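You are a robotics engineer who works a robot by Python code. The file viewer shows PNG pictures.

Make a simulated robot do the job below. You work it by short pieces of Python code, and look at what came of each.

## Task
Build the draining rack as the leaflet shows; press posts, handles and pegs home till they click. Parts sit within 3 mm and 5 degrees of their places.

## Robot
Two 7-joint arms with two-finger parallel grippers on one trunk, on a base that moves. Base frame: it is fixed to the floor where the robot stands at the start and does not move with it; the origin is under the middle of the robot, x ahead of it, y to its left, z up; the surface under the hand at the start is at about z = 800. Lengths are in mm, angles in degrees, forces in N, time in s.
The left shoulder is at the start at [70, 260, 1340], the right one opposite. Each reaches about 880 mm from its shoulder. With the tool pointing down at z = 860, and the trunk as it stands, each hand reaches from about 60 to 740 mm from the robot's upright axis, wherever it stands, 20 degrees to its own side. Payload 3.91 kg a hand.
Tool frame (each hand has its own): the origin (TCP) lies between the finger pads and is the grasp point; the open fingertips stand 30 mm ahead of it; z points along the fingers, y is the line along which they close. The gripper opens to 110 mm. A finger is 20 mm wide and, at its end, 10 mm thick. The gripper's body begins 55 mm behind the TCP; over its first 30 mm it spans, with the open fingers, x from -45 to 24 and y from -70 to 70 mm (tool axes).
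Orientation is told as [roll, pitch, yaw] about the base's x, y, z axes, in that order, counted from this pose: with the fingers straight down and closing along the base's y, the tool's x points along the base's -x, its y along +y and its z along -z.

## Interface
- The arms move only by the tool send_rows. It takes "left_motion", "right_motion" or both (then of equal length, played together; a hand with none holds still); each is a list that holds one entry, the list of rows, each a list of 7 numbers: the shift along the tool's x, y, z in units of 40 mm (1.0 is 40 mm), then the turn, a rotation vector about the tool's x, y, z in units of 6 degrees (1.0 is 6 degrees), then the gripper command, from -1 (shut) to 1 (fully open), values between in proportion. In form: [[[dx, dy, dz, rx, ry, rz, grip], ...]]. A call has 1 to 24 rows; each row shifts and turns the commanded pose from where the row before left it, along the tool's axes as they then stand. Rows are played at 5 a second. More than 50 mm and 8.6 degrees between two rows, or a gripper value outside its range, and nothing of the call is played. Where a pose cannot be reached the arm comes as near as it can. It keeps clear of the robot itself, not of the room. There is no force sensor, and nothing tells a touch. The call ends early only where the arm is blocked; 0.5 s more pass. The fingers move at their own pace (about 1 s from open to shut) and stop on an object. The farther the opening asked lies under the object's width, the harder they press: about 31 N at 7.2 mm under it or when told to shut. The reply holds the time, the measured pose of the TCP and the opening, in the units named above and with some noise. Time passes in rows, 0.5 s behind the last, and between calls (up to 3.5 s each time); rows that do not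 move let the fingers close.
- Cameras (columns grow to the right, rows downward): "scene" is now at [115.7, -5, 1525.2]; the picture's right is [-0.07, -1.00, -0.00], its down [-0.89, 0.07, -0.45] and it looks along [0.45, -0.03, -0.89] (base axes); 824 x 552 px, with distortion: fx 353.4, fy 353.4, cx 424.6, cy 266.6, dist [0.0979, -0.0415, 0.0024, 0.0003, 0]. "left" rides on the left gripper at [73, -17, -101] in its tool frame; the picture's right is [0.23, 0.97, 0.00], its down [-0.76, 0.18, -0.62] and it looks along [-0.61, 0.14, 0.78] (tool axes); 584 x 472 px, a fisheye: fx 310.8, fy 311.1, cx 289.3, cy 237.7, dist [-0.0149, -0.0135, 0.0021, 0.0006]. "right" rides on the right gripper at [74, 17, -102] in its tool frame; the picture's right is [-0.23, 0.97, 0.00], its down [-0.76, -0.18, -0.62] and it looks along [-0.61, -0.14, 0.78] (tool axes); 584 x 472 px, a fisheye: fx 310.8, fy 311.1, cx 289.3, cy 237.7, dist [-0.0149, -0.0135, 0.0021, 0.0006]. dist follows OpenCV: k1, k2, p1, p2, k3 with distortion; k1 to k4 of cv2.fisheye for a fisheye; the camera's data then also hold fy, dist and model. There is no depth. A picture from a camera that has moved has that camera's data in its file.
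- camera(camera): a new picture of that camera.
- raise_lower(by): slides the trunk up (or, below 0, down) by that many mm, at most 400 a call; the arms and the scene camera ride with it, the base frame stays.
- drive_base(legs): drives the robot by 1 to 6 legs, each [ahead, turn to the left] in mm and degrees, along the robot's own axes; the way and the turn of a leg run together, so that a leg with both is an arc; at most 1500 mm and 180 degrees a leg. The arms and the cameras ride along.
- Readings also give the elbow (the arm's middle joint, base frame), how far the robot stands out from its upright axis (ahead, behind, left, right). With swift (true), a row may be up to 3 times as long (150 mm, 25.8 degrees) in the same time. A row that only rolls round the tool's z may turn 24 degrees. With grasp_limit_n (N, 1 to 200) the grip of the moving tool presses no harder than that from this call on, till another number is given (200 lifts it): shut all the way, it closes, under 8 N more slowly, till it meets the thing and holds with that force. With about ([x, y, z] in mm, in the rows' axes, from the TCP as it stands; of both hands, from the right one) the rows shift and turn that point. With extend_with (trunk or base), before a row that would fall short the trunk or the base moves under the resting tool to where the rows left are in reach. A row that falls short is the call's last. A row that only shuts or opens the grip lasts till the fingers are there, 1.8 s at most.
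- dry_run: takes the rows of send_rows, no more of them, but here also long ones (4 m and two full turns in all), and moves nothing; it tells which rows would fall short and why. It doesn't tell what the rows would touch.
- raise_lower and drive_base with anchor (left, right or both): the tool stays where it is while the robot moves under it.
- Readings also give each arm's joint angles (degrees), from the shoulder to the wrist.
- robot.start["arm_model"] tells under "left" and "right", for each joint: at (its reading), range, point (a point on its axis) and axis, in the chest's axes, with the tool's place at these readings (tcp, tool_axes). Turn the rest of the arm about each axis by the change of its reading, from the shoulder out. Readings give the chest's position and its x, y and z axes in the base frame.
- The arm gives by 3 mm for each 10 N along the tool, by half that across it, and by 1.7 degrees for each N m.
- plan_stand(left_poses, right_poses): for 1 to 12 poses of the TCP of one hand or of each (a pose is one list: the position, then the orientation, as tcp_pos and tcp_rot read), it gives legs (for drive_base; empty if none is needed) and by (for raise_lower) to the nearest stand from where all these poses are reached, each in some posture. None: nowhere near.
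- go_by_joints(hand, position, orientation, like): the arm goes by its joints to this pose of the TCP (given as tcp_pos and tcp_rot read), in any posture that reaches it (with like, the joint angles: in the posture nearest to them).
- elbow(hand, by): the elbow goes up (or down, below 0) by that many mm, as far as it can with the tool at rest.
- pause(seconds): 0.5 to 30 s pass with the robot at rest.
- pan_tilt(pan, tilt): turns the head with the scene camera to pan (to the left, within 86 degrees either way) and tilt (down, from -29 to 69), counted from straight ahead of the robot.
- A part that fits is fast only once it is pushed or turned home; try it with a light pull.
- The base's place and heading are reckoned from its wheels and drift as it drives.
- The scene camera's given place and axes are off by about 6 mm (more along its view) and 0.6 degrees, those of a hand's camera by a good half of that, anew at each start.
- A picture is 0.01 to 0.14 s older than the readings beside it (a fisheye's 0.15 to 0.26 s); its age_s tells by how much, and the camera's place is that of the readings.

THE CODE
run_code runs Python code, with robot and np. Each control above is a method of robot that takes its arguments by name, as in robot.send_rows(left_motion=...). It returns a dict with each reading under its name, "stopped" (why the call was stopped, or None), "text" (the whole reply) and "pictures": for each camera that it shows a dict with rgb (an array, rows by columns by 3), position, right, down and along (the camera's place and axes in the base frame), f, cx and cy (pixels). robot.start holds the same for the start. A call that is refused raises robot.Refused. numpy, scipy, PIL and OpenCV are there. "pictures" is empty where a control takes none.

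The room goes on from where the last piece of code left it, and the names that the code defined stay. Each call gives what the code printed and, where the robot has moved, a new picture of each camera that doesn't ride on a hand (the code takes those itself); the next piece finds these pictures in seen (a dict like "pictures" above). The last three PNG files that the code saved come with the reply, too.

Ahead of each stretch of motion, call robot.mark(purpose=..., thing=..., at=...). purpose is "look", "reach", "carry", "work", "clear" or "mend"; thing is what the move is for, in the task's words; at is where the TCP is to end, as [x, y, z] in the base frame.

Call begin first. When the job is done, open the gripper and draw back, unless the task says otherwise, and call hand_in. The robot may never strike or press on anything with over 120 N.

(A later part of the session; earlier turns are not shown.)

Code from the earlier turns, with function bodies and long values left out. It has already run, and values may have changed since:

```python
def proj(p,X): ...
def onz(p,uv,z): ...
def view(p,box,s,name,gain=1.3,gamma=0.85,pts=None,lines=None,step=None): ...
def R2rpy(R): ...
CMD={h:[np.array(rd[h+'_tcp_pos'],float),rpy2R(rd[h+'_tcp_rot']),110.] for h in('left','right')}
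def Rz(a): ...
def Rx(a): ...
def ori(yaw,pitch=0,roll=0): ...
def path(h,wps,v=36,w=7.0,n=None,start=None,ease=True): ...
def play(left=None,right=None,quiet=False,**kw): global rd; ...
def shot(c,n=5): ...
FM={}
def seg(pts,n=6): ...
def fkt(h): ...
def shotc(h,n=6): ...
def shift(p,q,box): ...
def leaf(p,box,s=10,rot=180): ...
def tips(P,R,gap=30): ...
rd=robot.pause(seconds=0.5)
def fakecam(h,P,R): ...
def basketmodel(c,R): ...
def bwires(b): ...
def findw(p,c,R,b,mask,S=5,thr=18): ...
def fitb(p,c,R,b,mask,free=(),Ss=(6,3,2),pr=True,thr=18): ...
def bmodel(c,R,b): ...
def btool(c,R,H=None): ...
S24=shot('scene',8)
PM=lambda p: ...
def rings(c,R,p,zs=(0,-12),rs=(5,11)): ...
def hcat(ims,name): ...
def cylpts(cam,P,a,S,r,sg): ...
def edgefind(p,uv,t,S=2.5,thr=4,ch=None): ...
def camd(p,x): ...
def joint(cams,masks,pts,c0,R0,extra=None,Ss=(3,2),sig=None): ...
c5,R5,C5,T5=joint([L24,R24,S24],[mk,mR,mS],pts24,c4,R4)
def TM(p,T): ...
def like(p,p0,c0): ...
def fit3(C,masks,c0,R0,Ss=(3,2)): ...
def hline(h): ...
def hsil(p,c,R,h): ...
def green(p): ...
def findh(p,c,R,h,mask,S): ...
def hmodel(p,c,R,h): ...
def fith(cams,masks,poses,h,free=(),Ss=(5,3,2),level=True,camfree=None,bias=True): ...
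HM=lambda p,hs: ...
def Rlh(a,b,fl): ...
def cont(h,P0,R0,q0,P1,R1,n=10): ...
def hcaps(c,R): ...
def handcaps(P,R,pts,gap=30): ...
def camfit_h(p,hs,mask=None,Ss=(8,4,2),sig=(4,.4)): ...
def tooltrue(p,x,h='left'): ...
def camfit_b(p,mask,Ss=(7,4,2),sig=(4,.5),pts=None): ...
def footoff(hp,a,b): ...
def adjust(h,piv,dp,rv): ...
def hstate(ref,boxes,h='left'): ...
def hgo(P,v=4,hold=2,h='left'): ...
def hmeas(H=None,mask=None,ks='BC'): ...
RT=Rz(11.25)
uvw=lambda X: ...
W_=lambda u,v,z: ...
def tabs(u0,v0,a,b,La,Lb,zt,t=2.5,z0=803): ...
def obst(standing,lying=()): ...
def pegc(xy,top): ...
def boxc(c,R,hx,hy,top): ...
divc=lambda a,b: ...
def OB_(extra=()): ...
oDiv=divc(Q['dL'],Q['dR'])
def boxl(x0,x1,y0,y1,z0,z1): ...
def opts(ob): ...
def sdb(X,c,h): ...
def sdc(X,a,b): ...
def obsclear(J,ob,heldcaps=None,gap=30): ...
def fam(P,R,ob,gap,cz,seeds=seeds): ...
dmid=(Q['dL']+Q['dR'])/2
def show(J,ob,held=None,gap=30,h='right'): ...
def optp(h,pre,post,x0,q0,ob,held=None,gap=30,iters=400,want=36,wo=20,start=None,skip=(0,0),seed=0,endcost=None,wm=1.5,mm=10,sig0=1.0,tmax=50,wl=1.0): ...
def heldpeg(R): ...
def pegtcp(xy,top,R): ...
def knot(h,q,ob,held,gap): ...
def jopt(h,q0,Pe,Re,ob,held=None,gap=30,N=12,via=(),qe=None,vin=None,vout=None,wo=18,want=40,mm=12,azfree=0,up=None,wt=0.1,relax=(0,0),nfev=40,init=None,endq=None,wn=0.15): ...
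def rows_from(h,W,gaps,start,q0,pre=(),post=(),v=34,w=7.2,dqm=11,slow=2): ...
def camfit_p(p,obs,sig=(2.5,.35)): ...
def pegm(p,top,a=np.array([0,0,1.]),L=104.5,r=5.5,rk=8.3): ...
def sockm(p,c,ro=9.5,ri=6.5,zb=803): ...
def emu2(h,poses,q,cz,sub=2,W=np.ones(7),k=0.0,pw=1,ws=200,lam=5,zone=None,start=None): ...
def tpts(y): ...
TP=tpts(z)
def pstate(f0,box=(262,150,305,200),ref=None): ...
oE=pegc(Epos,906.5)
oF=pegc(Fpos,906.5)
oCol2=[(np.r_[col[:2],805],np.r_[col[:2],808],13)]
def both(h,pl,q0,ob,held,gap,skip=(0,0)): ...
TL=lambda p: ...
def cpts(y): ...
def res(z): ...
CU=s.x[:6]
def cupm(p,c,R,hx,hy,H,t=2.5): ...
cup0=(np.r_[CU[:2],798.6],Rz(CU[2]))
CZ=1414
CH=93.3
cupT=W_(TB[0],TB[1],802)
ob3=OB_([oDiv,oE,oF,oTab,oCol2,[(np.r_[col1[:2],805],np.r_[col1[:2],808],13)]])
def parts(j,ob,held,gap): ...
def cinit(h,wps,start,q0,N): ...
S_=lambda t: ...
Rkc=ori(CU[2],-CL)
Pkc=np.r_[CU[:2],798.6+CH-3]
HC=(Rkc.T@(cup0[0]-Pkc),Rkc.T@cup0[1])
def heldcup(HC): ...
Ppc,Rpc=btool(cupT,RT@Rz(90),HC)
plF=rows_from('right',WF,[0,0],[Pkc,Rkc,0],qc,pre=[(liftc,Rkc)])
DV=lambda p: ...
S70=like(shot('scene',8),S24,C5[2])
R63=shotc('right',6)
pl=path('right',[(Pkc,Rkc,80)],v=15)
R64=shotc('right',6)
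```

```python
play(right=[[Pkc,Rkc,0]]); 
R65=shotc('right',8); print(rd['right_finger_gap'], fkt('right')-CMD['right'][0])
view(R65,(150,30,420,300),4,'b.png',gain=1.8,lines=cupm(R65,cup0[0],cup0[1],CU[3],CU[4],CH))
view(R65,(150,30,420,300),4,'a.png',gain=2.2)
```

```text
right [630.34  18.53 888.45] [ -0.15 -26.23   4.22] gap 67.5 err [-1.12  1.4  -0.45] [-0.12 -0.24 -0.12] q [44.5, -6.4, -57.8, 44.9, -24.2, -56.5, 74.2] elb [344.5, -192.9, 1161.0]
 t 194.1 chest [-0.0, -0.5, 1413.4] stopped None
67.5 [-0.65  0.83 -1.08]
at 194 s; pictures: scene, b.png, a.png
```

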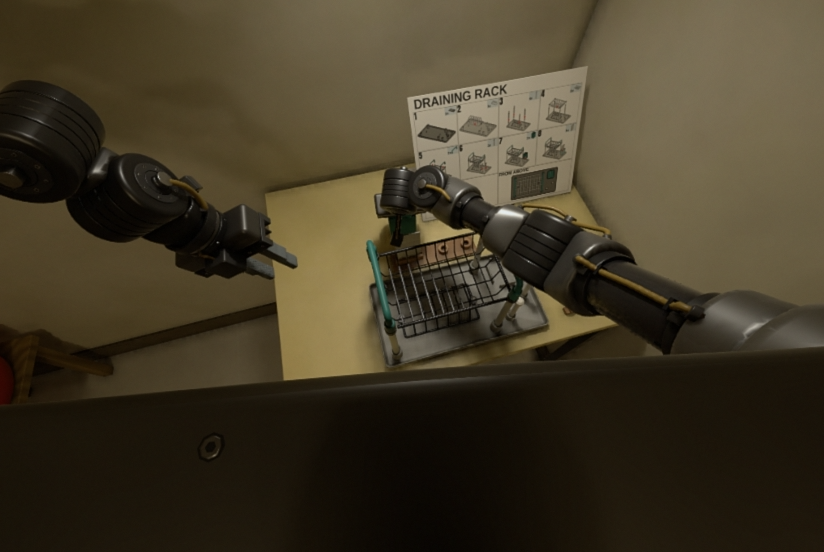

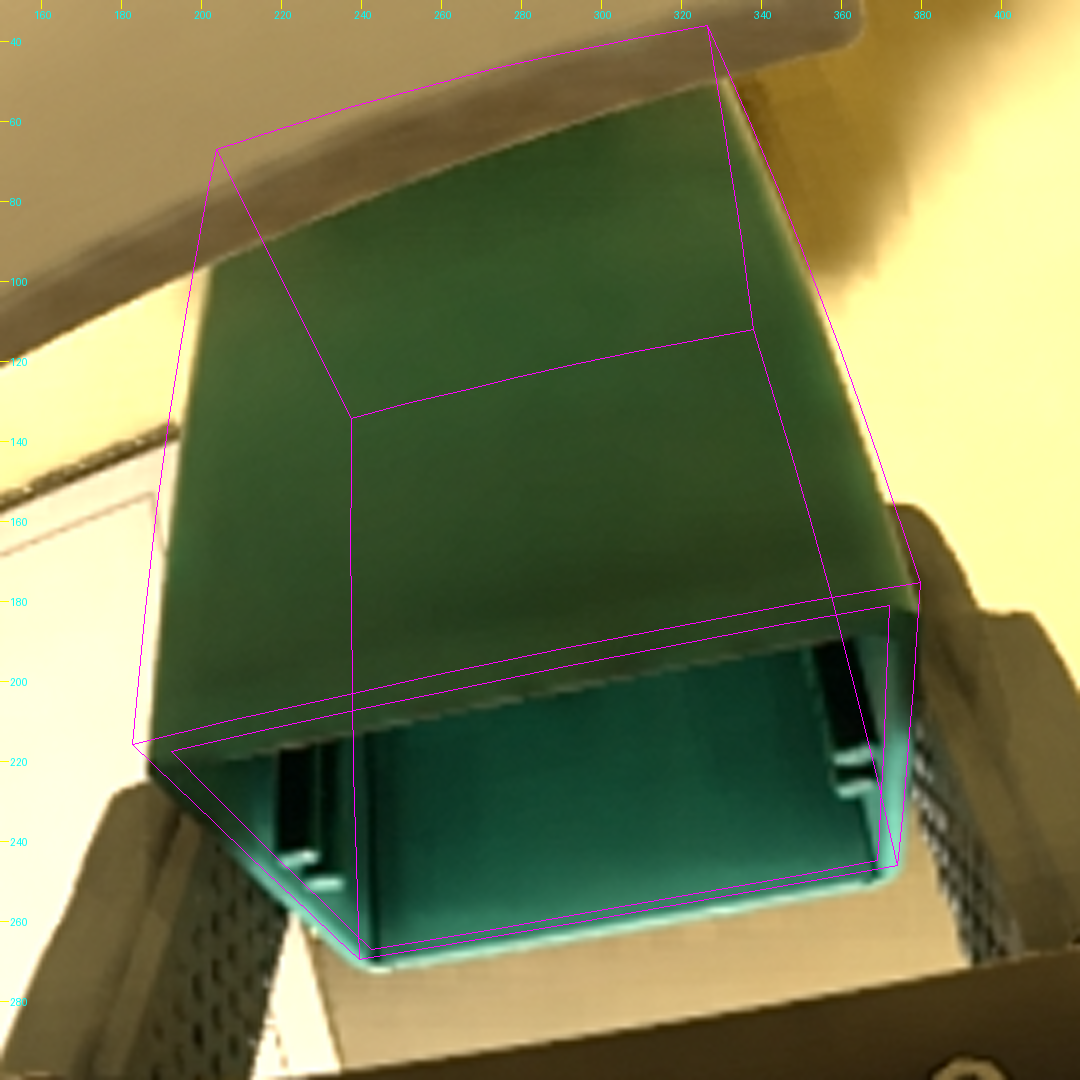

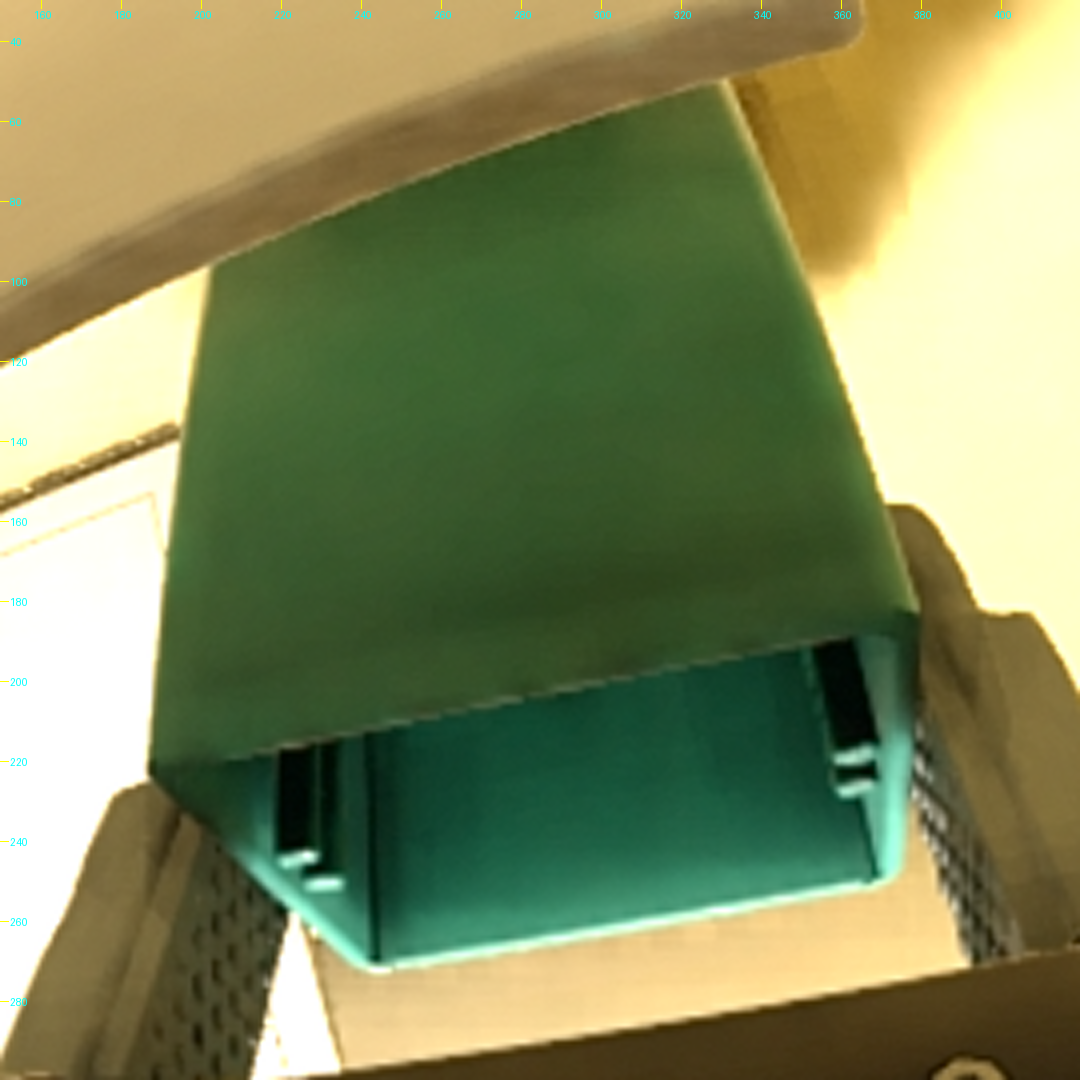

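```python
from scipy.optimize import least_squares
def dline(p,A,B,uv):
    u=proj(p,seg([A,B],40)); d=np.diff(u,axis=0); w=np.array(uv)-u[:-1]; t=np.clip((w*d).sum(1)/(d*d).sum(1),0,1); r=w-t[:,None]*d; i=np.argmin((r*r).sum(1)); return (d[i,0]*w[i,1]-d[i,1]*w[i,0])/np.linalg.norm(d[i])
def cupres(x,ret=False):
    cx,cy,yaw,hx,hy,H=x[:6]; R=Rz(yaw); c=np.array([cx,cy,798.6]); C=lambda a,b,z:c+R@np.array([a*hx,b*hy,z*H])
    p1=camd(R63,np.r_[x[6:9],0,0,0]) if False else R63
    r=[]
    o=np.r_[x[6:9]]
    C1=lambda a,b,z:C(a,b,z)+o
    # R63 corners
    for k,uv in(((-1,-1,1),(203.5,131)),((-1,1,1),(346.5,96)),((1,1,1),(353.3,170.3)),((1,-1,1),(242.5,193.3)),((-1,-1,0),(218,39)),((-1,1,0),(312,16))):
        r+=list((proj(R63,C1(*k)[None])[0]-uv)/1.0)
    for a,b,uvs in(((-1,-1,0),(-1,-1,1),[(202,98),(194.5,140),(187.3,215)]),((-1,1,0),(-1,1,1),[(331.5,51),(351,100),(371,155),(378,178)]),((1,-1,1),(1,1,1),[(250,272),(305,263),(368,251.5)]),((-1,-1,1),(1,-1,1),[(190,226),(222,257),(237,270)]),((-1,1,1),(1,1,1),[(379,190),(376,240)])):
        r+=[dline(R65,C(*a),C(*b),uv)/0.7 for uv in uvs]
    r+=list((proj(R65,C(-1,-1,1)[None])[0]-(186.7,222.5))/1.0)+list((proj(R65,C(-1,1,1)[None])[0]-(379.3,181.5))/1.0)
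    r+=[(hy-33.9)/0.4]+list((o-[-1.9,-0.6,0.6])/1.0)
    return np.array(r)
s=least_squares(cupres,np.r_[631.5,17.1,4.27,28.3,33.9,93,0,0,0]); print(s.x.round(2),s.fun.round(1)); print(np.sqrt(np.diag(np.linalg.inv(s.jac.T@s.jac))).round(2))
xC=s.x
view(R65,(150,30,420,300),4,'b.png',gain=1.8,lines=cupm(R65,np.r_[xC[:2],798.6],Rz(xC[2]),xC[3],xC[4],xC[5]))
```

```text
[634.33  17.31   4.61  28.06  33.28  94.43  -1.4   -0.17  -0.38] [-0.5 -0.5 -0.   0.   0.2  0.5  0.4  0.3 -1.2  0.9  1.1 -0.8 -1.6  0.3 -0.2 -0.   0.3 -0.4  0.1  0.1  0.5  0.4 -0.2  1.4  0.9  0.5 -0.6 -0.1  0.5
  0.4  1.9 -1.5  0.5  0.4 -1. ]
[0.87 0.12 0.25 0.34 0.24 0.42 0.54 0.24 0.57]
at 194 s; pictures: b.png
```

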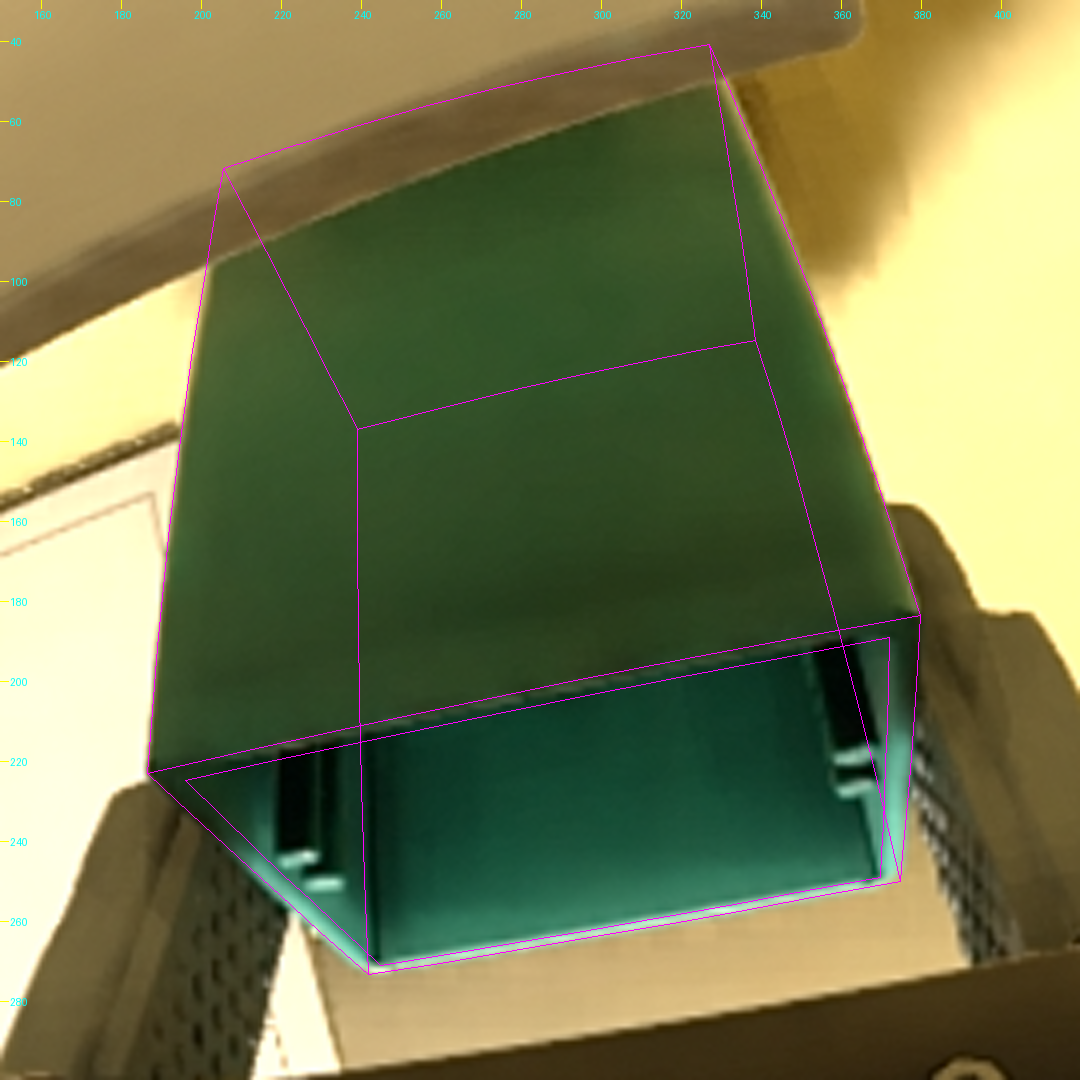

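```python
cupn=np.r_[xC[:2],798.6]; HC0=HC
HC=(Rkc.T@(cupn-Pkc),Rkc.T@Rz(4.3)); print(HC[0],HC0[0])
heldC=heldcup(HC)
Ppc0=Ppc; Ppc=cupT-Rpc@HC[0]; print(Ppc,Ppc0)
dd=Ppc-Ppc0+[1.0,0.5,0]
n=len(plF); plG=[[a[0]+dd*np.clip((i-10)/(n-1-10),0,1)+np.array([0,0,6.])*np.sin(np.pi*np.clip((i+1)/12,0,1))**0.7,a[1],a[2]] for i,a in enumerate(plF)]
q0=np.array(rd['right_joint angles'])
for P_ in(plF,plG):
    both('right',P_,q0,ob3,heldC,68,skip=(1,0))
    J=emu2('right',P_,q0,CZ); print(obsclear(J,ob3,heldC,68).round(0))
print([a[0].round(0) for a in plG])
```

```text
[37.   -0.04 82.42] [39.58 -0.   81.16]
[ 485.26 -223.91  892.3 ] [ 484.74 -221.09  892.3 ]
   {} wall [269, 265, 261, 257, 253, 248, 238, 228, 219, 210, 198, 182, 161, 139, 116, 93, 72, 57, 48, 44] marg 10 obs 11.0 e 0.0 [ 46.  35. -60.  79. -74.  -9.  17.]
   {'k': 1.5, 'pw': 3} wall [269, 265, 261, 257, 253, 248, 238, 229, 220, 210, 199, 182, 161, 139, 116, 92, 71, 55, 46, 41] marg 12 obs 11.0 e 0.0 [ 47.  36. -63.  79. -72.  -8.  18.]
   {'k': 3, 'pw': 3} wall [269, 265, 261, 257, 253, 249, 239, 229, 220, 211, 199, 182, 161, 139, 115, 91, 70, 53, 44, 39] marg 13 obs 11.0 e 0.0 [ 48.  36. -65.  79. -71.  -7.  18.]
[10. 11. 15. 17. 18. 19. 19. 19. 20. 19. 20. 19. 26. 31. 23. 20. 11. 15. 12. 11.]
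   {} wall [269, 265, 260, 256, 252, 246, 237, 227, 218, 209, 199, 183, 162, 140, 117, 93, 73, 58, 49, 45] marg 10 obs 11.0 e 0.0 [ 45.  35. -59.  78. -74. -10.  16.]
   {'k': 1.5, 'pw': 3} wall [269, 265, 260, 256, 252, 247, 237, 228, 219, 210, 199, 183, 162, 140, 116, 92, 72, 56, 46, 42] marg 11 obs 11.0 e 0.0 [ 47.  36. -62.  78. -73.  -8.  17.]
   {'k': 3, 'pw': 3} wall [269, 265, 260, 256, 252, 247, 238, 228, 219, 210, 199, 183, 162, 140, 116, 91, 71, 54, 44, 39] marg 13 obs 11.0 e 0.0 [ 48.  36. -64.  79. -71.  -7.  18.]
[10. 11. 15. 18. 18. 18. 19. 21. 21. 20. 20. 19. 26. 32. 23. 22. 12. 15. 12. 12.]
[array([631.,  17., 905.]), array([631.,  17., 913.]), array([631.,  17., 914.]), array([631.,  18., 917.]), array([631.,  18., 920.]), array([629.,  16., 924.]), array([625.,  13., 928.]), array([621.,   7., 933.]), array([617.,  -0., 938.]), array([614., -11., 943.]), array([610., -27., 950.]), array([606., -53., 952.]), array([603., -86., 951.]), array([ 598., -118.,  947.]), array([ 588., -149.,  944.]), array([ 569., -175.,  939.]), array([ 544., -195.,  933.]), array([ 516., -211.,  927.]), array([ 496., -220.,  924.]), array([ 486., -223.,  922.])]
at 194 s; pictures: none, as the robot has not moved
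```

```python
robot.mark(purpose='carry',thing='cup',at=[float(x) for x in Ppc])
play(right=plG+[plG[-1]])
R66=shotc('right',8); S71=like(shot('scene',8),S24,C5[2]); print(fkt('right')-CMD['right'][0])
def cupw(P=None,R=None):
    P=CMD['right'][0] if P is None else P; R=CMD['right'][1] if R is None else R
    return P+R@HC[0],R@HC[1]
cw=cupw()
view(R66,(0,0,584,472),2,'b.png',gain=1.6,lines=cupm(R66,*cw,xC[3],xC[4],xC[5])+TL(R66))
view(S71,(440,180,640,340),5,'a.png',gain=1.6,lines=cupm(S71,*cw,xC[3],xC[4],xC[5])+TL(S71))
```

```text
right [ 486.14 -222.87  920.51] [  0.13 -26.25 101.21] gap 67.5 err [-0.16  0.51 -1.75] [0.22 0.17 0.02] q [46.6, 36.0, -62.1, 78.7, -72.5, -8.1, 17.2] elb [315.2, -458.5, 1203.7]
 t 198.7 chest [1.1, 0.5, 1414.6] stopped None
[-0.45  0.43  0.59]
at 199 s; pictures: scene, b.png, a.png
```

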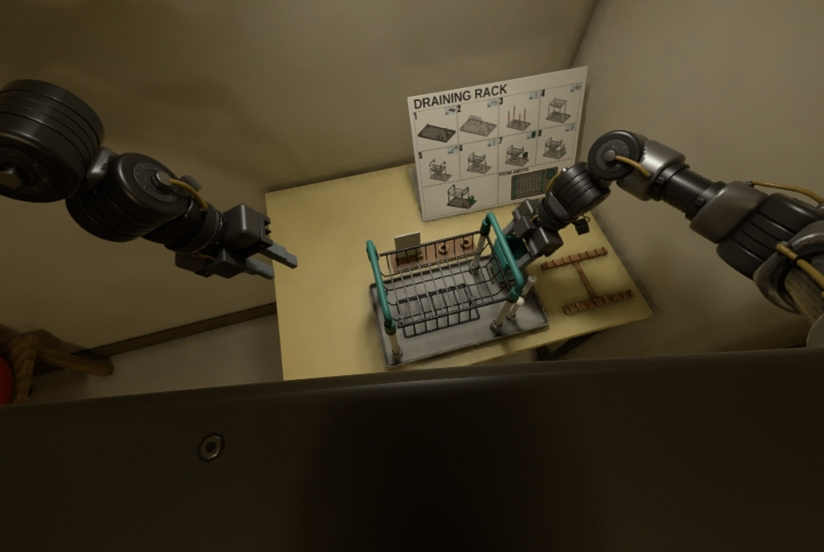

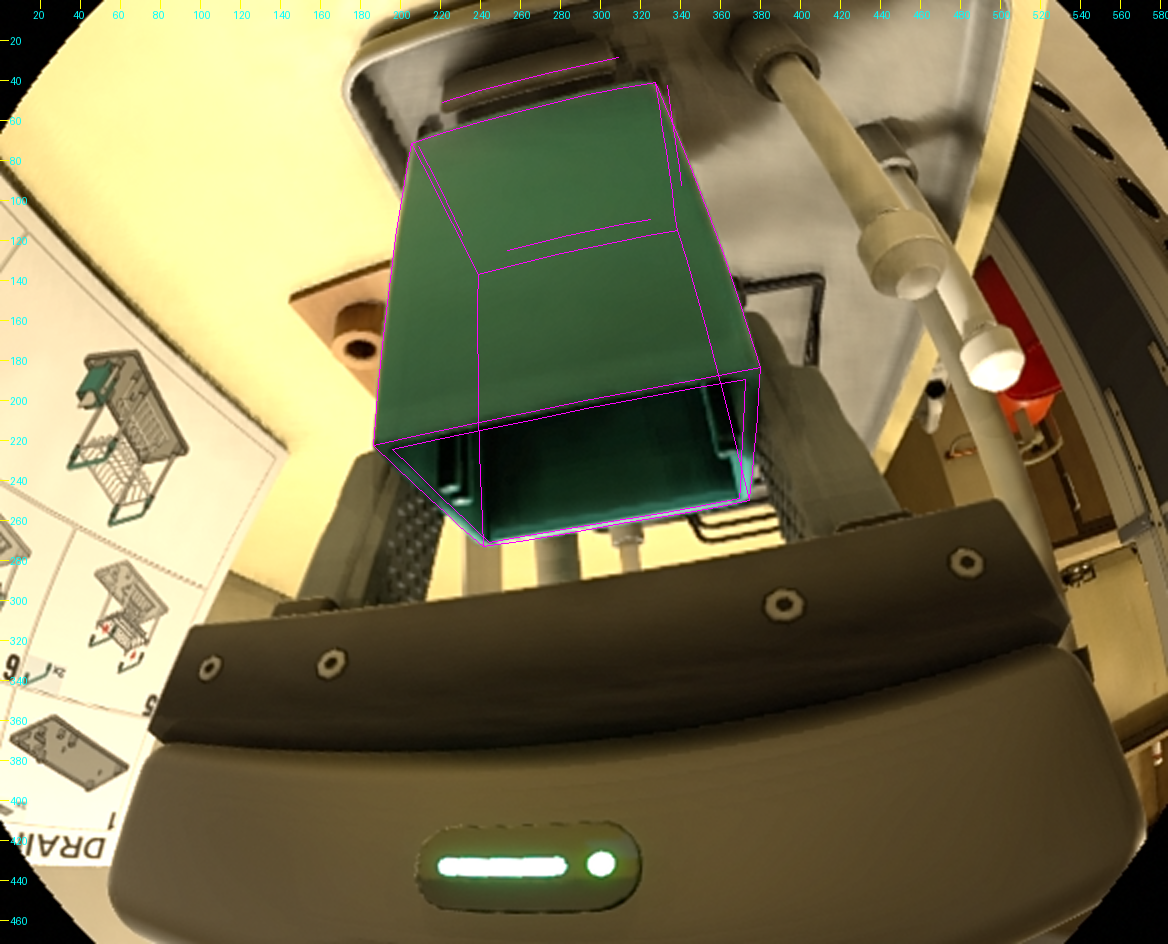

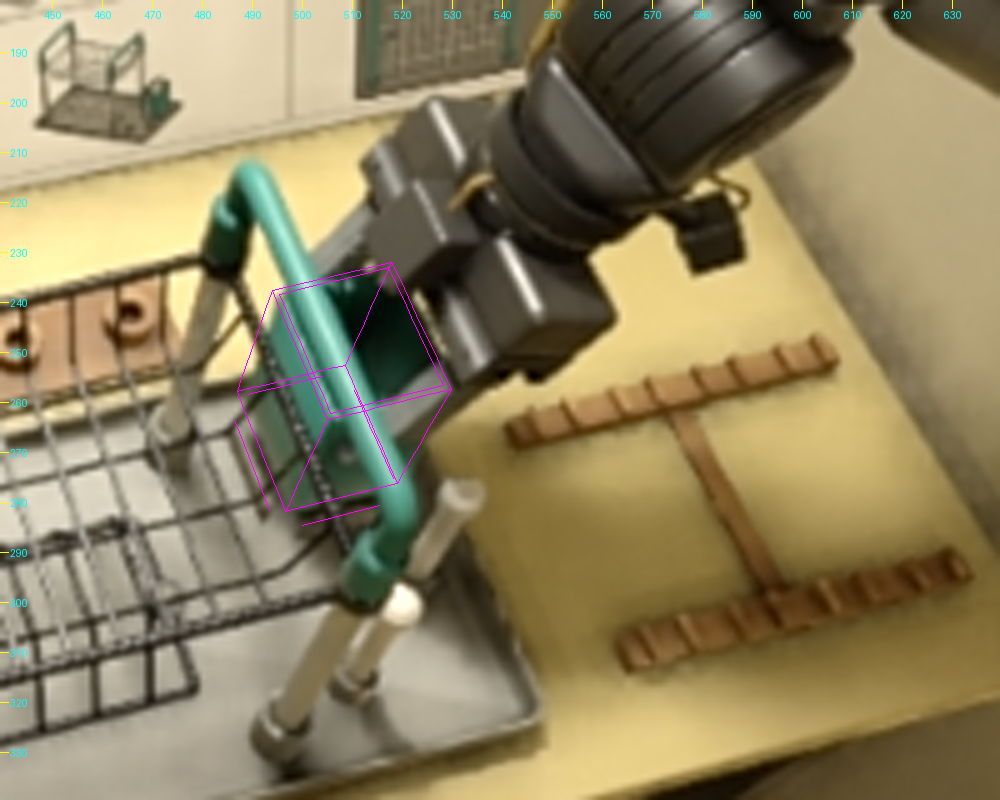

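```python
R66=shotc('right',20)
pt=proj(R66,np.array([TP[k] for k in TP]))
print({k:(np.round(TP[k],1),p.round(1)) for k,p in zip(TP,pt)})
view(R66,(190,0,360,110),6.5,'b.png',gain=3.2,gamma=0.8,lines=cupm(R66,*cw,xC[3],xC[4],xC[5])+TL(R66))
view(R66,(190,0,360,110),6.5,'a.png',gain=3.2,gamma=0.8)
view(R66,(340,0,540,220),5,'c.png',gain=1.6,pts=pt)
```

```text
{'E': (array([ 370.5, -220.1,  823.6]), array([446.6,  87.5])), 'F': (array([ 418.6, -257.3,  823.6]), array([394.2,  33.6])), 'kB': (array([ 347.4, -182. ,  836.3]), array([461.3, 138.1])), 'kC': (array([ 494.6, -152.9,  836.3]), array([270. , 170.2])), 'nr': (array([ 452.5, -247.4,  820.5]), array([333.4,  42.6])), 'rn': (array([ 466.5, -256.9,  820.5]), array([309.1,  28.7])), 'nl': (array([ 444.9, -209.1,  820.5]), array([340.4,  92.7])), 'ln': (array([ 454.2, -195. ,  820.5]), array([324.8, 109.3])), 'fr': (array([ 524.6, -233. ,  820.5]), array([209.1,  72.9])), 'rf': (array([ 515.3, -247.2,  820.5]), array([221. ,  50.9])), 'fl': (array([ 517. , -194.8,  820.5]), array([231.2, 117.3])), 'lf': (array([ 503. , -185.3,  820.5]), array([253.5, 125. ]))}
at 199 s; pictures: b.png, a.png, c.png
```

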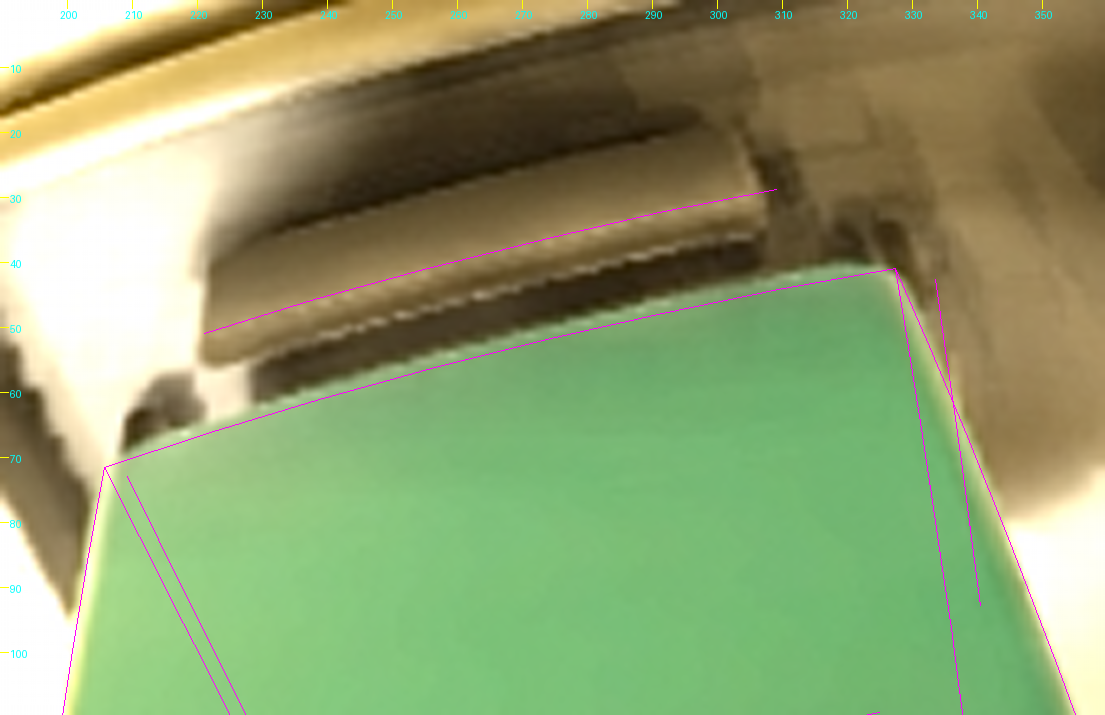

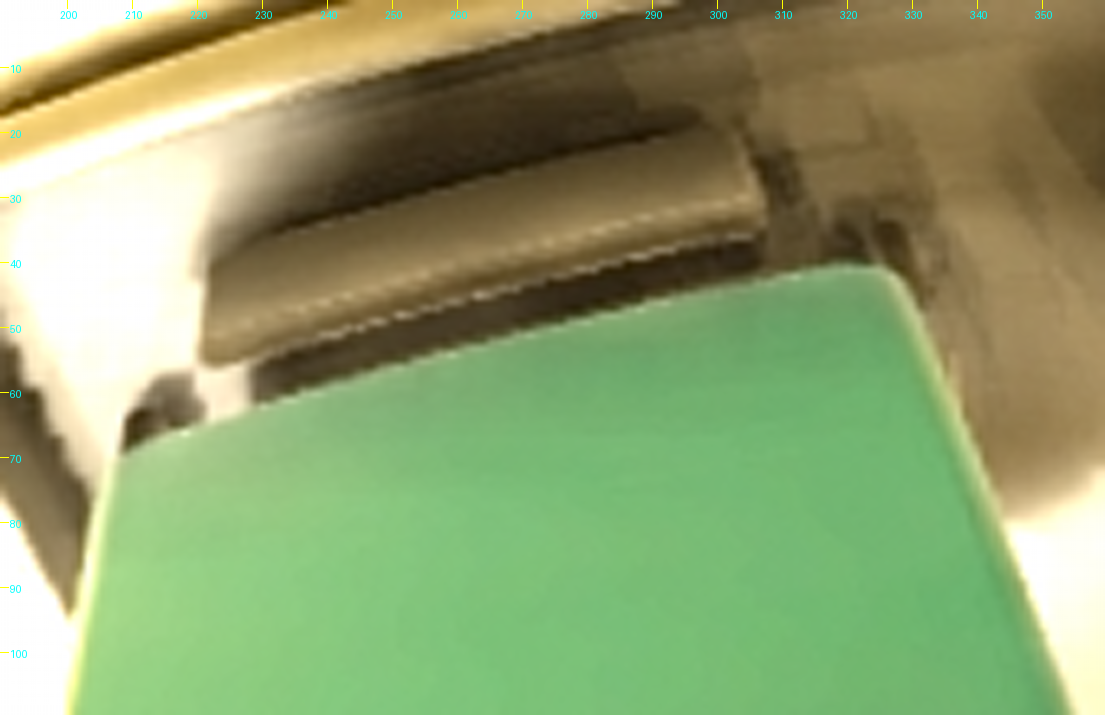

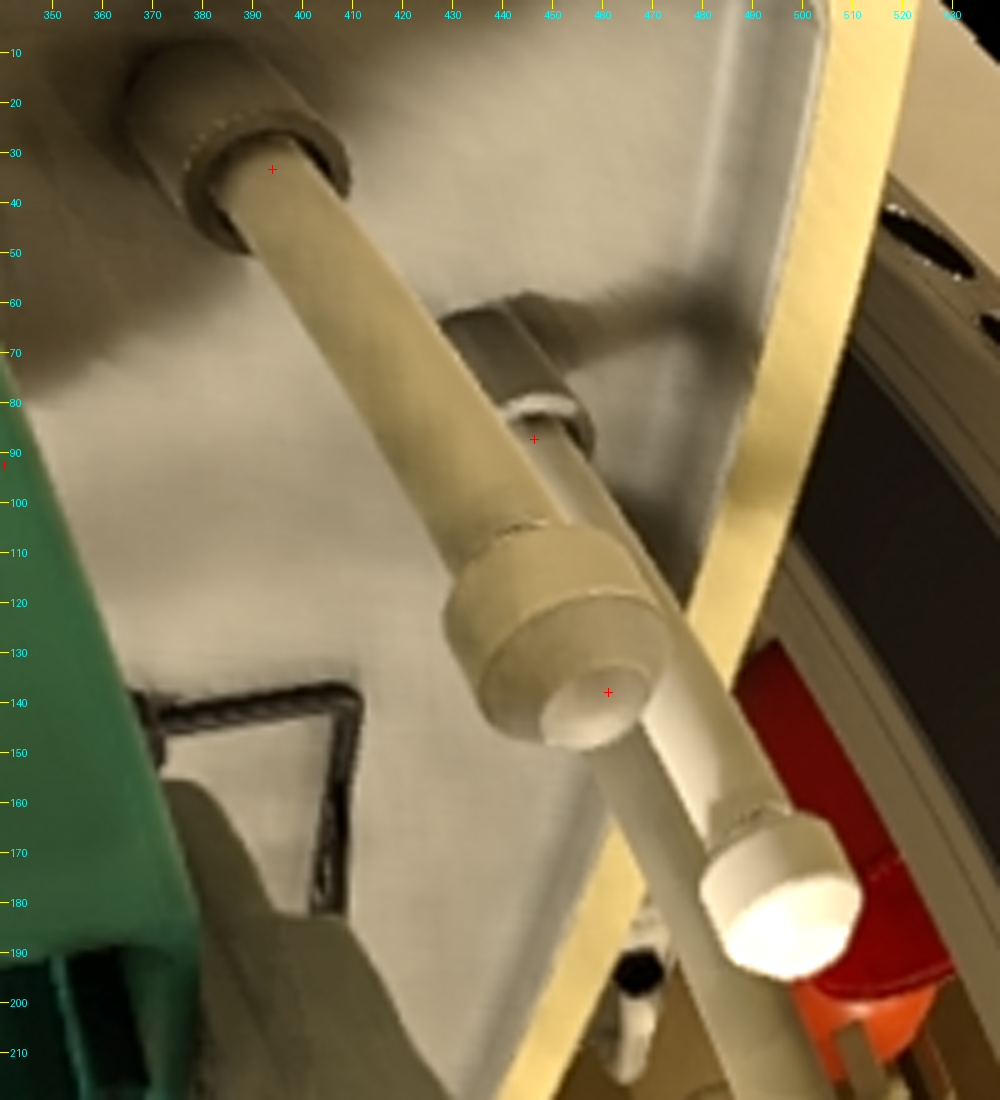

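```python
for dz in(0,-1.5):
    p=camd(R66,np.array([0,0,dz,0,0,0.]))
    print('dz',dz)
    f=lambda uv,z:np.array(uvw(onz(p,np.array([uv],float),z)[0] if np.ndim(onz(p,np.array([uv],float),z))>1 else onz(p,np.array([uv],float),z)))[:2].round(1)
    print(' tab outer',f((220.8,51),820.5),f((306,29.7),820.5),' inner',f((221,56.3),820.5),f((307.5,35.3),820.5))
    print(' model',uvw(TP['rf']),uvw(TP['rn']),uvw(TP['F']),uvw(TP['E']))
    print(' F',f((393,36.3),823.6))
    zb=cw[0][2]+dz
    print(' cup bottom',zb,[f(u,zb) for u in((208.5,68.5),(230,62),(265,52),(300,43.2),(320,40.2),(327.5,41.5))], 'model',uvw(cw[0]))
```

```text
dz 0
 tab outer [  77.1 -211.7] [  29.  -211.5]  inner [  78.2 -208.3] [  28.8 -207.7]
 model [  76.9 -211.8  820.5] [  27.2 -211.8  820.5] [ -19.8 -202.8  823.6] [ -59.8 -156.9  823.6]
 F [ -19.1 -201. ]
 cup bottom 831.9592374153741 [array([  84.3, -209.2]), array([  72.1, -209. ]), array([  52.8, -209.2]), array([  34.1, -209.7]), array([  23.6, -209.2]), array([  19.9, -207.6])] model [  53.2 -179.9  832. ]
dz -1.5
 tab outer [  76.7 -212.5] [  29.1 -212.2]  inner [  77.8 -209. ] [  28.9 -208.4]
 model [  76.9 -211.8  820.5] [  27.2 -211.8  820.5] [ -19.8 -202.8  823.6] [ -59.8 -156.9  823.6]
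 F [ -18.6 -201.8]
 cup bottom 830.4592374153741 [array([  84.3, -209.2]), array([  72.1, -209. ]), array([  52.8, -209.2]), array([  34.1, -209.7]), array([  23.6, -209.2]), array([  19.9, -207.6])] model [  53.2 -179.9  832. ]
at 199 s; pictures: none, as the robot has not moved
```

```python
P0=CMD['right'][0].copy(); f0=fkt('right')-P0
cor=RT@np.array([0.5,1.7,0])
Pe=P0+cor; Pe[2]=892.5
robot.mark(purpose='carry',thing='cup',at=[float(x) for x in Pe])
pl=path('right',[(P0+cor+[0,0,-6],None,None),(Pe,None,None)],v=6)
print([a[0].round(1) for a in pl])
play(right=pl+[pl[-1]])
print('give',fkt('right')-CMD['right'][0]-f0)
R67=shotc('right',16); cw=cupw()
view(R67,(150,0,420,290),4,'b.png',gain=2.4,gamma=0.8,lines=cupm(R67,*cw,xC[3],xC[4],xC[5])+TL(R67))
view(R67,(190,20,360,130),6.5,'a.png',gain=3.2,gamma=0.8)
```

```text
[array([ 486.4, -222.7,  920.5]), array([ 486.5, -221.6,  916.7]), array([ 486.5, -221.6,  911.9]), array([ 486.5, -221.6,  907. ]), array([ 486.5, -221.6,  902.2]), array([ 486.5, -221.6,  897.3]), array([ 486.5, -221.6,  894.1]), array([ 486.5, -221.6,  892.5])]
right [ 486.48 -220.45  892.03] [ -0.05 -26.13 101.16] gap 67.5 err [ 0.02  1.17 -0.47] [ 0.13 -0.01 -0.11] q [45.2, 34.1, -63.4, 73.4, -69.3, -8.0, 12.8] elb [311.4, -450.4, 1188.9]
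 t 200.7 chest [-1.1, 2.1, 1413.5] stopped None
give [0.39 0.23 0.02]
at 201 s; pictures: scene, b.png, a.png
```

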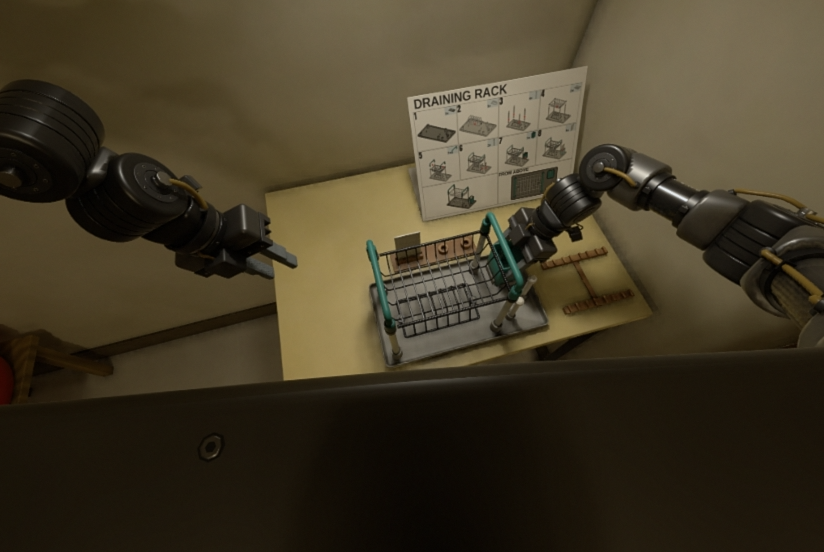

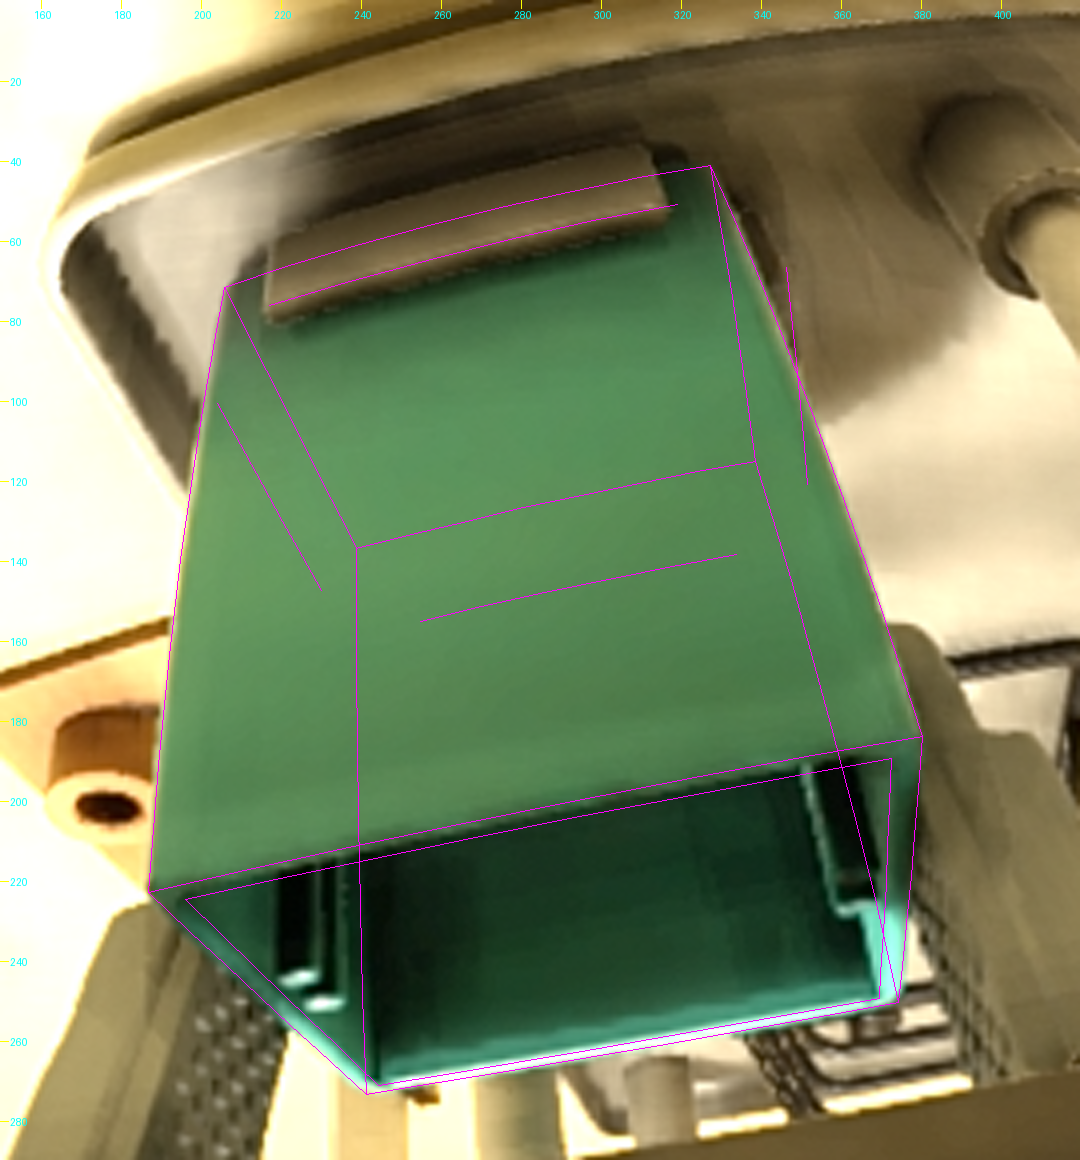

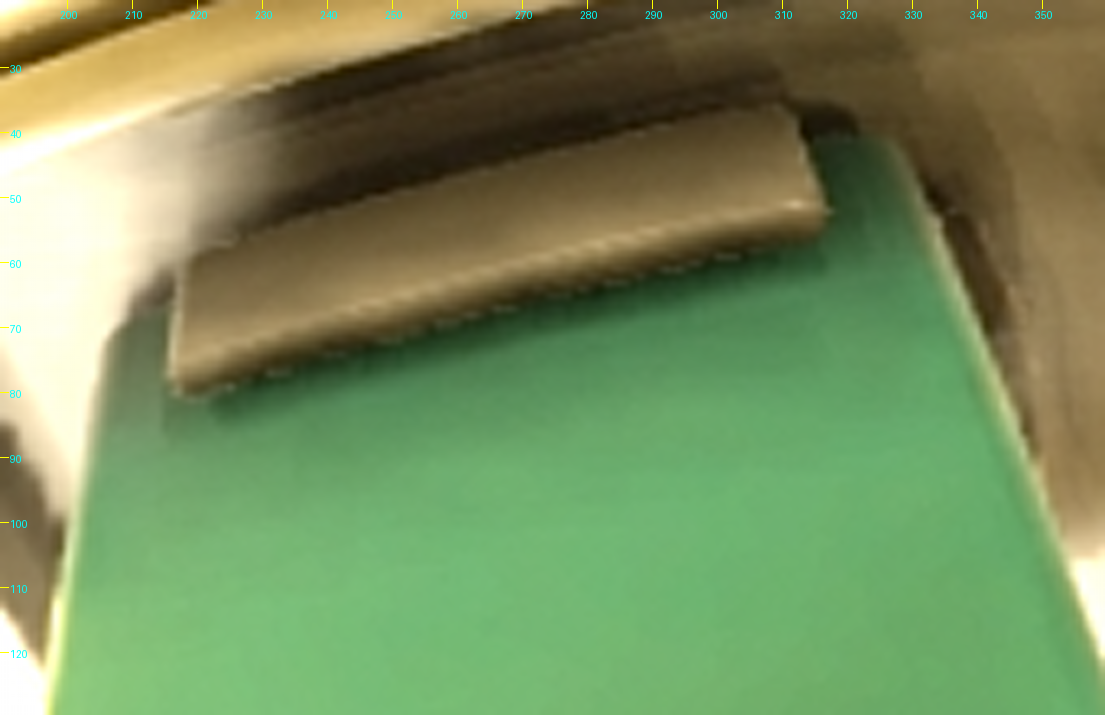

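```python
f1=fkt('right')-CMD['right'][0]
hgo(CMD['right'][0]+[0,0,-2.0],v=2,hold=1,h='right')
print('give',fkt('right')-CMD['right'][0]-f1, rd['right_tcp_pos'],rd['right_tcp_rot'])
R68=shotc('right',16)
print('tab',shift(R67,R68,(210,30,330,85)),'F',shift(R67,R68,(375,15,440,80)),'cup rim',shift(R67,R68,(205,200,380,275)))
view(R68,(190,20,360,130),6.5,'a.png',gain=3.2,gamma=0.8)
```

```text
give [ 0.43 -0.03  2.4 ] [486.0, -220.4, 894.1] [-0.2, -26.0, 101.2]
tab [0.24 0.14] F [0.18 0.42] cup rim [-0.04  0.06]
at 201 s; pictures: scene, a.png
```

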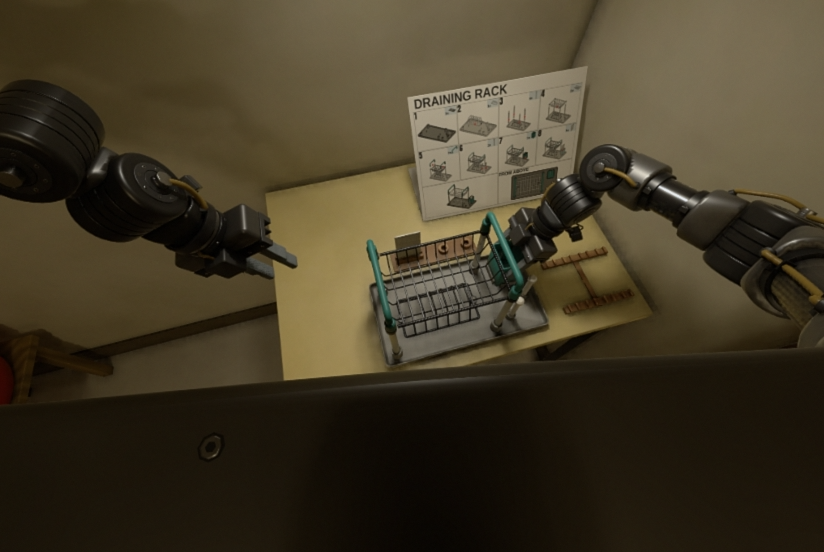

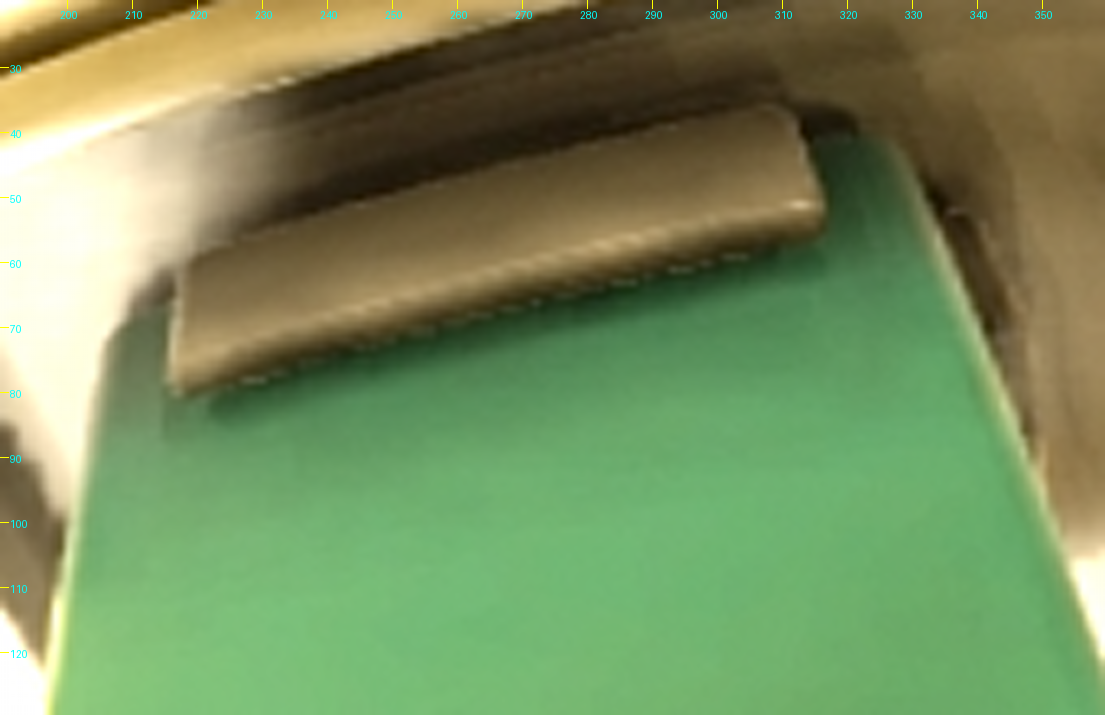

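```python
cupP=(W_(52.3,-180.0,802),Rz(101.25))
oCupP=boxc(cupP[0],cupP[1],28.7,33.9,896.4)
ob4=OB_([oE,oF,oCupP,oDiv,oCol2]); ob5=OB_([oE,oF,oCupP,oCol2])
print(FM['right']['rg'].T)
for cz in(1414,1370):
  for ln in(5,0,-5,-10):
    R=ori(191.07,ln); P=np.r_[dmid[:2],912.6-7]-23*R[:,2]
    print(cz,'pick',ln,P.round(0),fam(P,R,ob5,75,cz)); print('      up',fam(P+[0,0,35],R,ob5,75,cz))
    R=ori(101.25,ln); P=np.r_[cupP[0][:2],915-7]-23*R[:,2]
    print(cz,'place',ln,P.round(0),fam(P,R,ob5,60,cz)); print('      up',fam(P+[0,0,105],R,ob5,60,cz))
```

```text
(h, q0, Pe, Re, ob, held=None, gap=30, N=12, via=(), qe=None, vin=None, vout=None, wo=18, want=40, mm=12, azfree=0, up=None, wt=0.1, relax=(0, 0), nfev=40, init=None, endq=None, wn=0.15, q4m=30, wl=0.3)
[[ -66.  -23. -147.    2.  -84. -115. -172.]
 [ 170.  147.  147.  144.   84.  115.  172.]]
1414 pick 5 [542.   5. 929.] fing 59 servo 24 | lo 12 [39, -11, -24, 53, -71, -84, -94] w282 hi 17 [70, -6, -103, 55, -67, -15, -40] w272
      up fing 61 servo 39 | lo 8 [32, -15, -42, 68, 53, -101, 159] w299 hi 18 [77, -5, -110, 64, -65, -7, -31] w270
1414 place 5 [ 485. -219.  931.] fing 4 servo 1 | hi 24 [80, 21, -123, 92, -58, -12, 59] w103
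      up fing 44 servo 40 | hi 22 [95, 23, -125, 105, -62, -5, 69] w92
1414 pick 0 [544.   5. 929.] fing 66 servo 31 | lo 10 [43, -13, -22, 44, -72, -83, -94] w287 hi 14 [70, -9, -102, 45, -70, -9, -46] w283
      up fing 66 servo 47 | lo 7 [34, -16, -38, 63, 48, -103, 162] w302 hi 15 [76, -8, -109, 55, -68, -1, -36] w279
1414 place 0 [ 485. -221.  931.] fing 5 servo 9 | hi 28 [79, 26, -119, 92, -56, -11, 54] w81
      up fing 47 servo 46 | hi 24 [94, 28, -121, 105, -60, -4, 64] w68
1414 pick -5 [546.   5. 929.] fing 71 servo 39 | lo 9 [53, -14, -33, 27, -74, -69, -89] w291 hi 7 [73, -16, -117, 36, -67, 11, -44] w302
      up fing 70 servo 54 | lo 6 [36, -17, -35, 58, 42, -105, 165] w306 hi 11 [76, -12, -110, 44, -72, 6, -43] w292
1414 place -5 [ 485. -223.  931.] fing 4 servo 17 | hi 27 [79, 28, -120, 92, -51, -8, 51] w65
      up fing 46 servo 53 | hi 21 [96, 29, -126, 105, -52, -1, 62] w57
1414 pick -10 [547.   6. 928.] fing 71 servo 47 | lo 2 [38, -21, -26, 45, 32, -98, 169] w314 hi 1 [76, -22, -144, 33, -54, 38, -32] w317
      up fing 71 servo 62 | lo 4 [39, -19, -30, 52, 35, -106, 168] w310 hi 4 [81, -19, -135, 41, -59, 32, -33] w309
1414 place -10 [ 486. -225.  931.] fing 3 servo 25 | hi 22 [81, 30, -124, 92, -44, -2, 49] w56
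      up fing 46 servo 59 | hi 16 [98, 31, -131, 105, -44, 3, 59] w47
1370 pick 5 [542.   5. 929.] fing 59 servo 24 | lo 9 [33, -14, -43, 69, 53, -103, 160] w297 hi 18 [79, -5, -111, 65, -65, -6, -29] w270
      up fing 61 servo 39 | lo 5 [35, -11, -47, 74, 51, -110, 165] w288 hi 18 [84, -5, -113, 71, -65, -3, -24] w269
1370 place 5 [ 485. -219.  931.] fing 4 servo 1 | hi 23 [86, 23, -122, 98, -61, -11, 63] w94
      up fing 44 servo 40 | hi 21 [102, 23, -126, 109, -62, -1, 72] w93
1370 pick 0 [544.   5. 929.] fing 66 servo 31 | lo 8 [34, -15, -40, 65, 48, -105, 163] w300 hi 15 [78, -8, -110, 57, -68, -1, -35] w278
      up fing 66 servo 47 | lo 3 [36, -13, -42, 70, 45, -112, 168] w293 hi 16 [85, -7, -115, 64, -66, 6, -27] w277
1370 place 0 [ 485. -221.  931.] fing 5 servo 9 | hi 25 [86, 26, -122, 98, -57, -8, 59] w76
      up fing 47 servo 46 | hi 23 [101, 28, -123, 109, -61, 0, 67] w67
1370 pick -5 [546.   5. 929.] fing 71 servo 39 | lo 6 [37, -17, -36, 59, 42, -107, 165] w304 hi 11 [77, -12, -110, 46, -72, 7, -41] w290
      up fing 70 servo 54 | lo 1 [38, -15, -39, 65, 41, -114, 168] w298 hi 13 [84, -10, -115, 55, -69, 12, -33] w286
1370 place -5 [ 485. -223.  931.] fing 4 servo 17 | hi 24 [86, 29, -123, 98, -52, -5, 56] w60
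      up fing 46 servo 53 | hi 19 [103, 30, -128, 109, -53, 3, 65] w56
1370 pick -10 [547.   6. 928.] fing 71 servo 47 | lo 4 [40, -19, -33, 52, 41, -108, 164] w309 hi 5 [81, -18, -130, 41, -63, 29, -36] w307
      up fing 71 servo 62 | lo 0 [40, -17, -33, 60, 34, -115, 172] w304 hi 8 [83, -15, -118, 43, -73, 22, -41] w301
1370 place -10 [ 486. -225.  931.] fing 3 servo 25 | hi 18 [88, 31, -128, 98, -44, -1, 54] w51
      up fing 46 servo 59 | hi 14 [105, 31, -133, 109, -44, 6, 63] w48
at 201 s; pictures: none, as the robot has not moved
```

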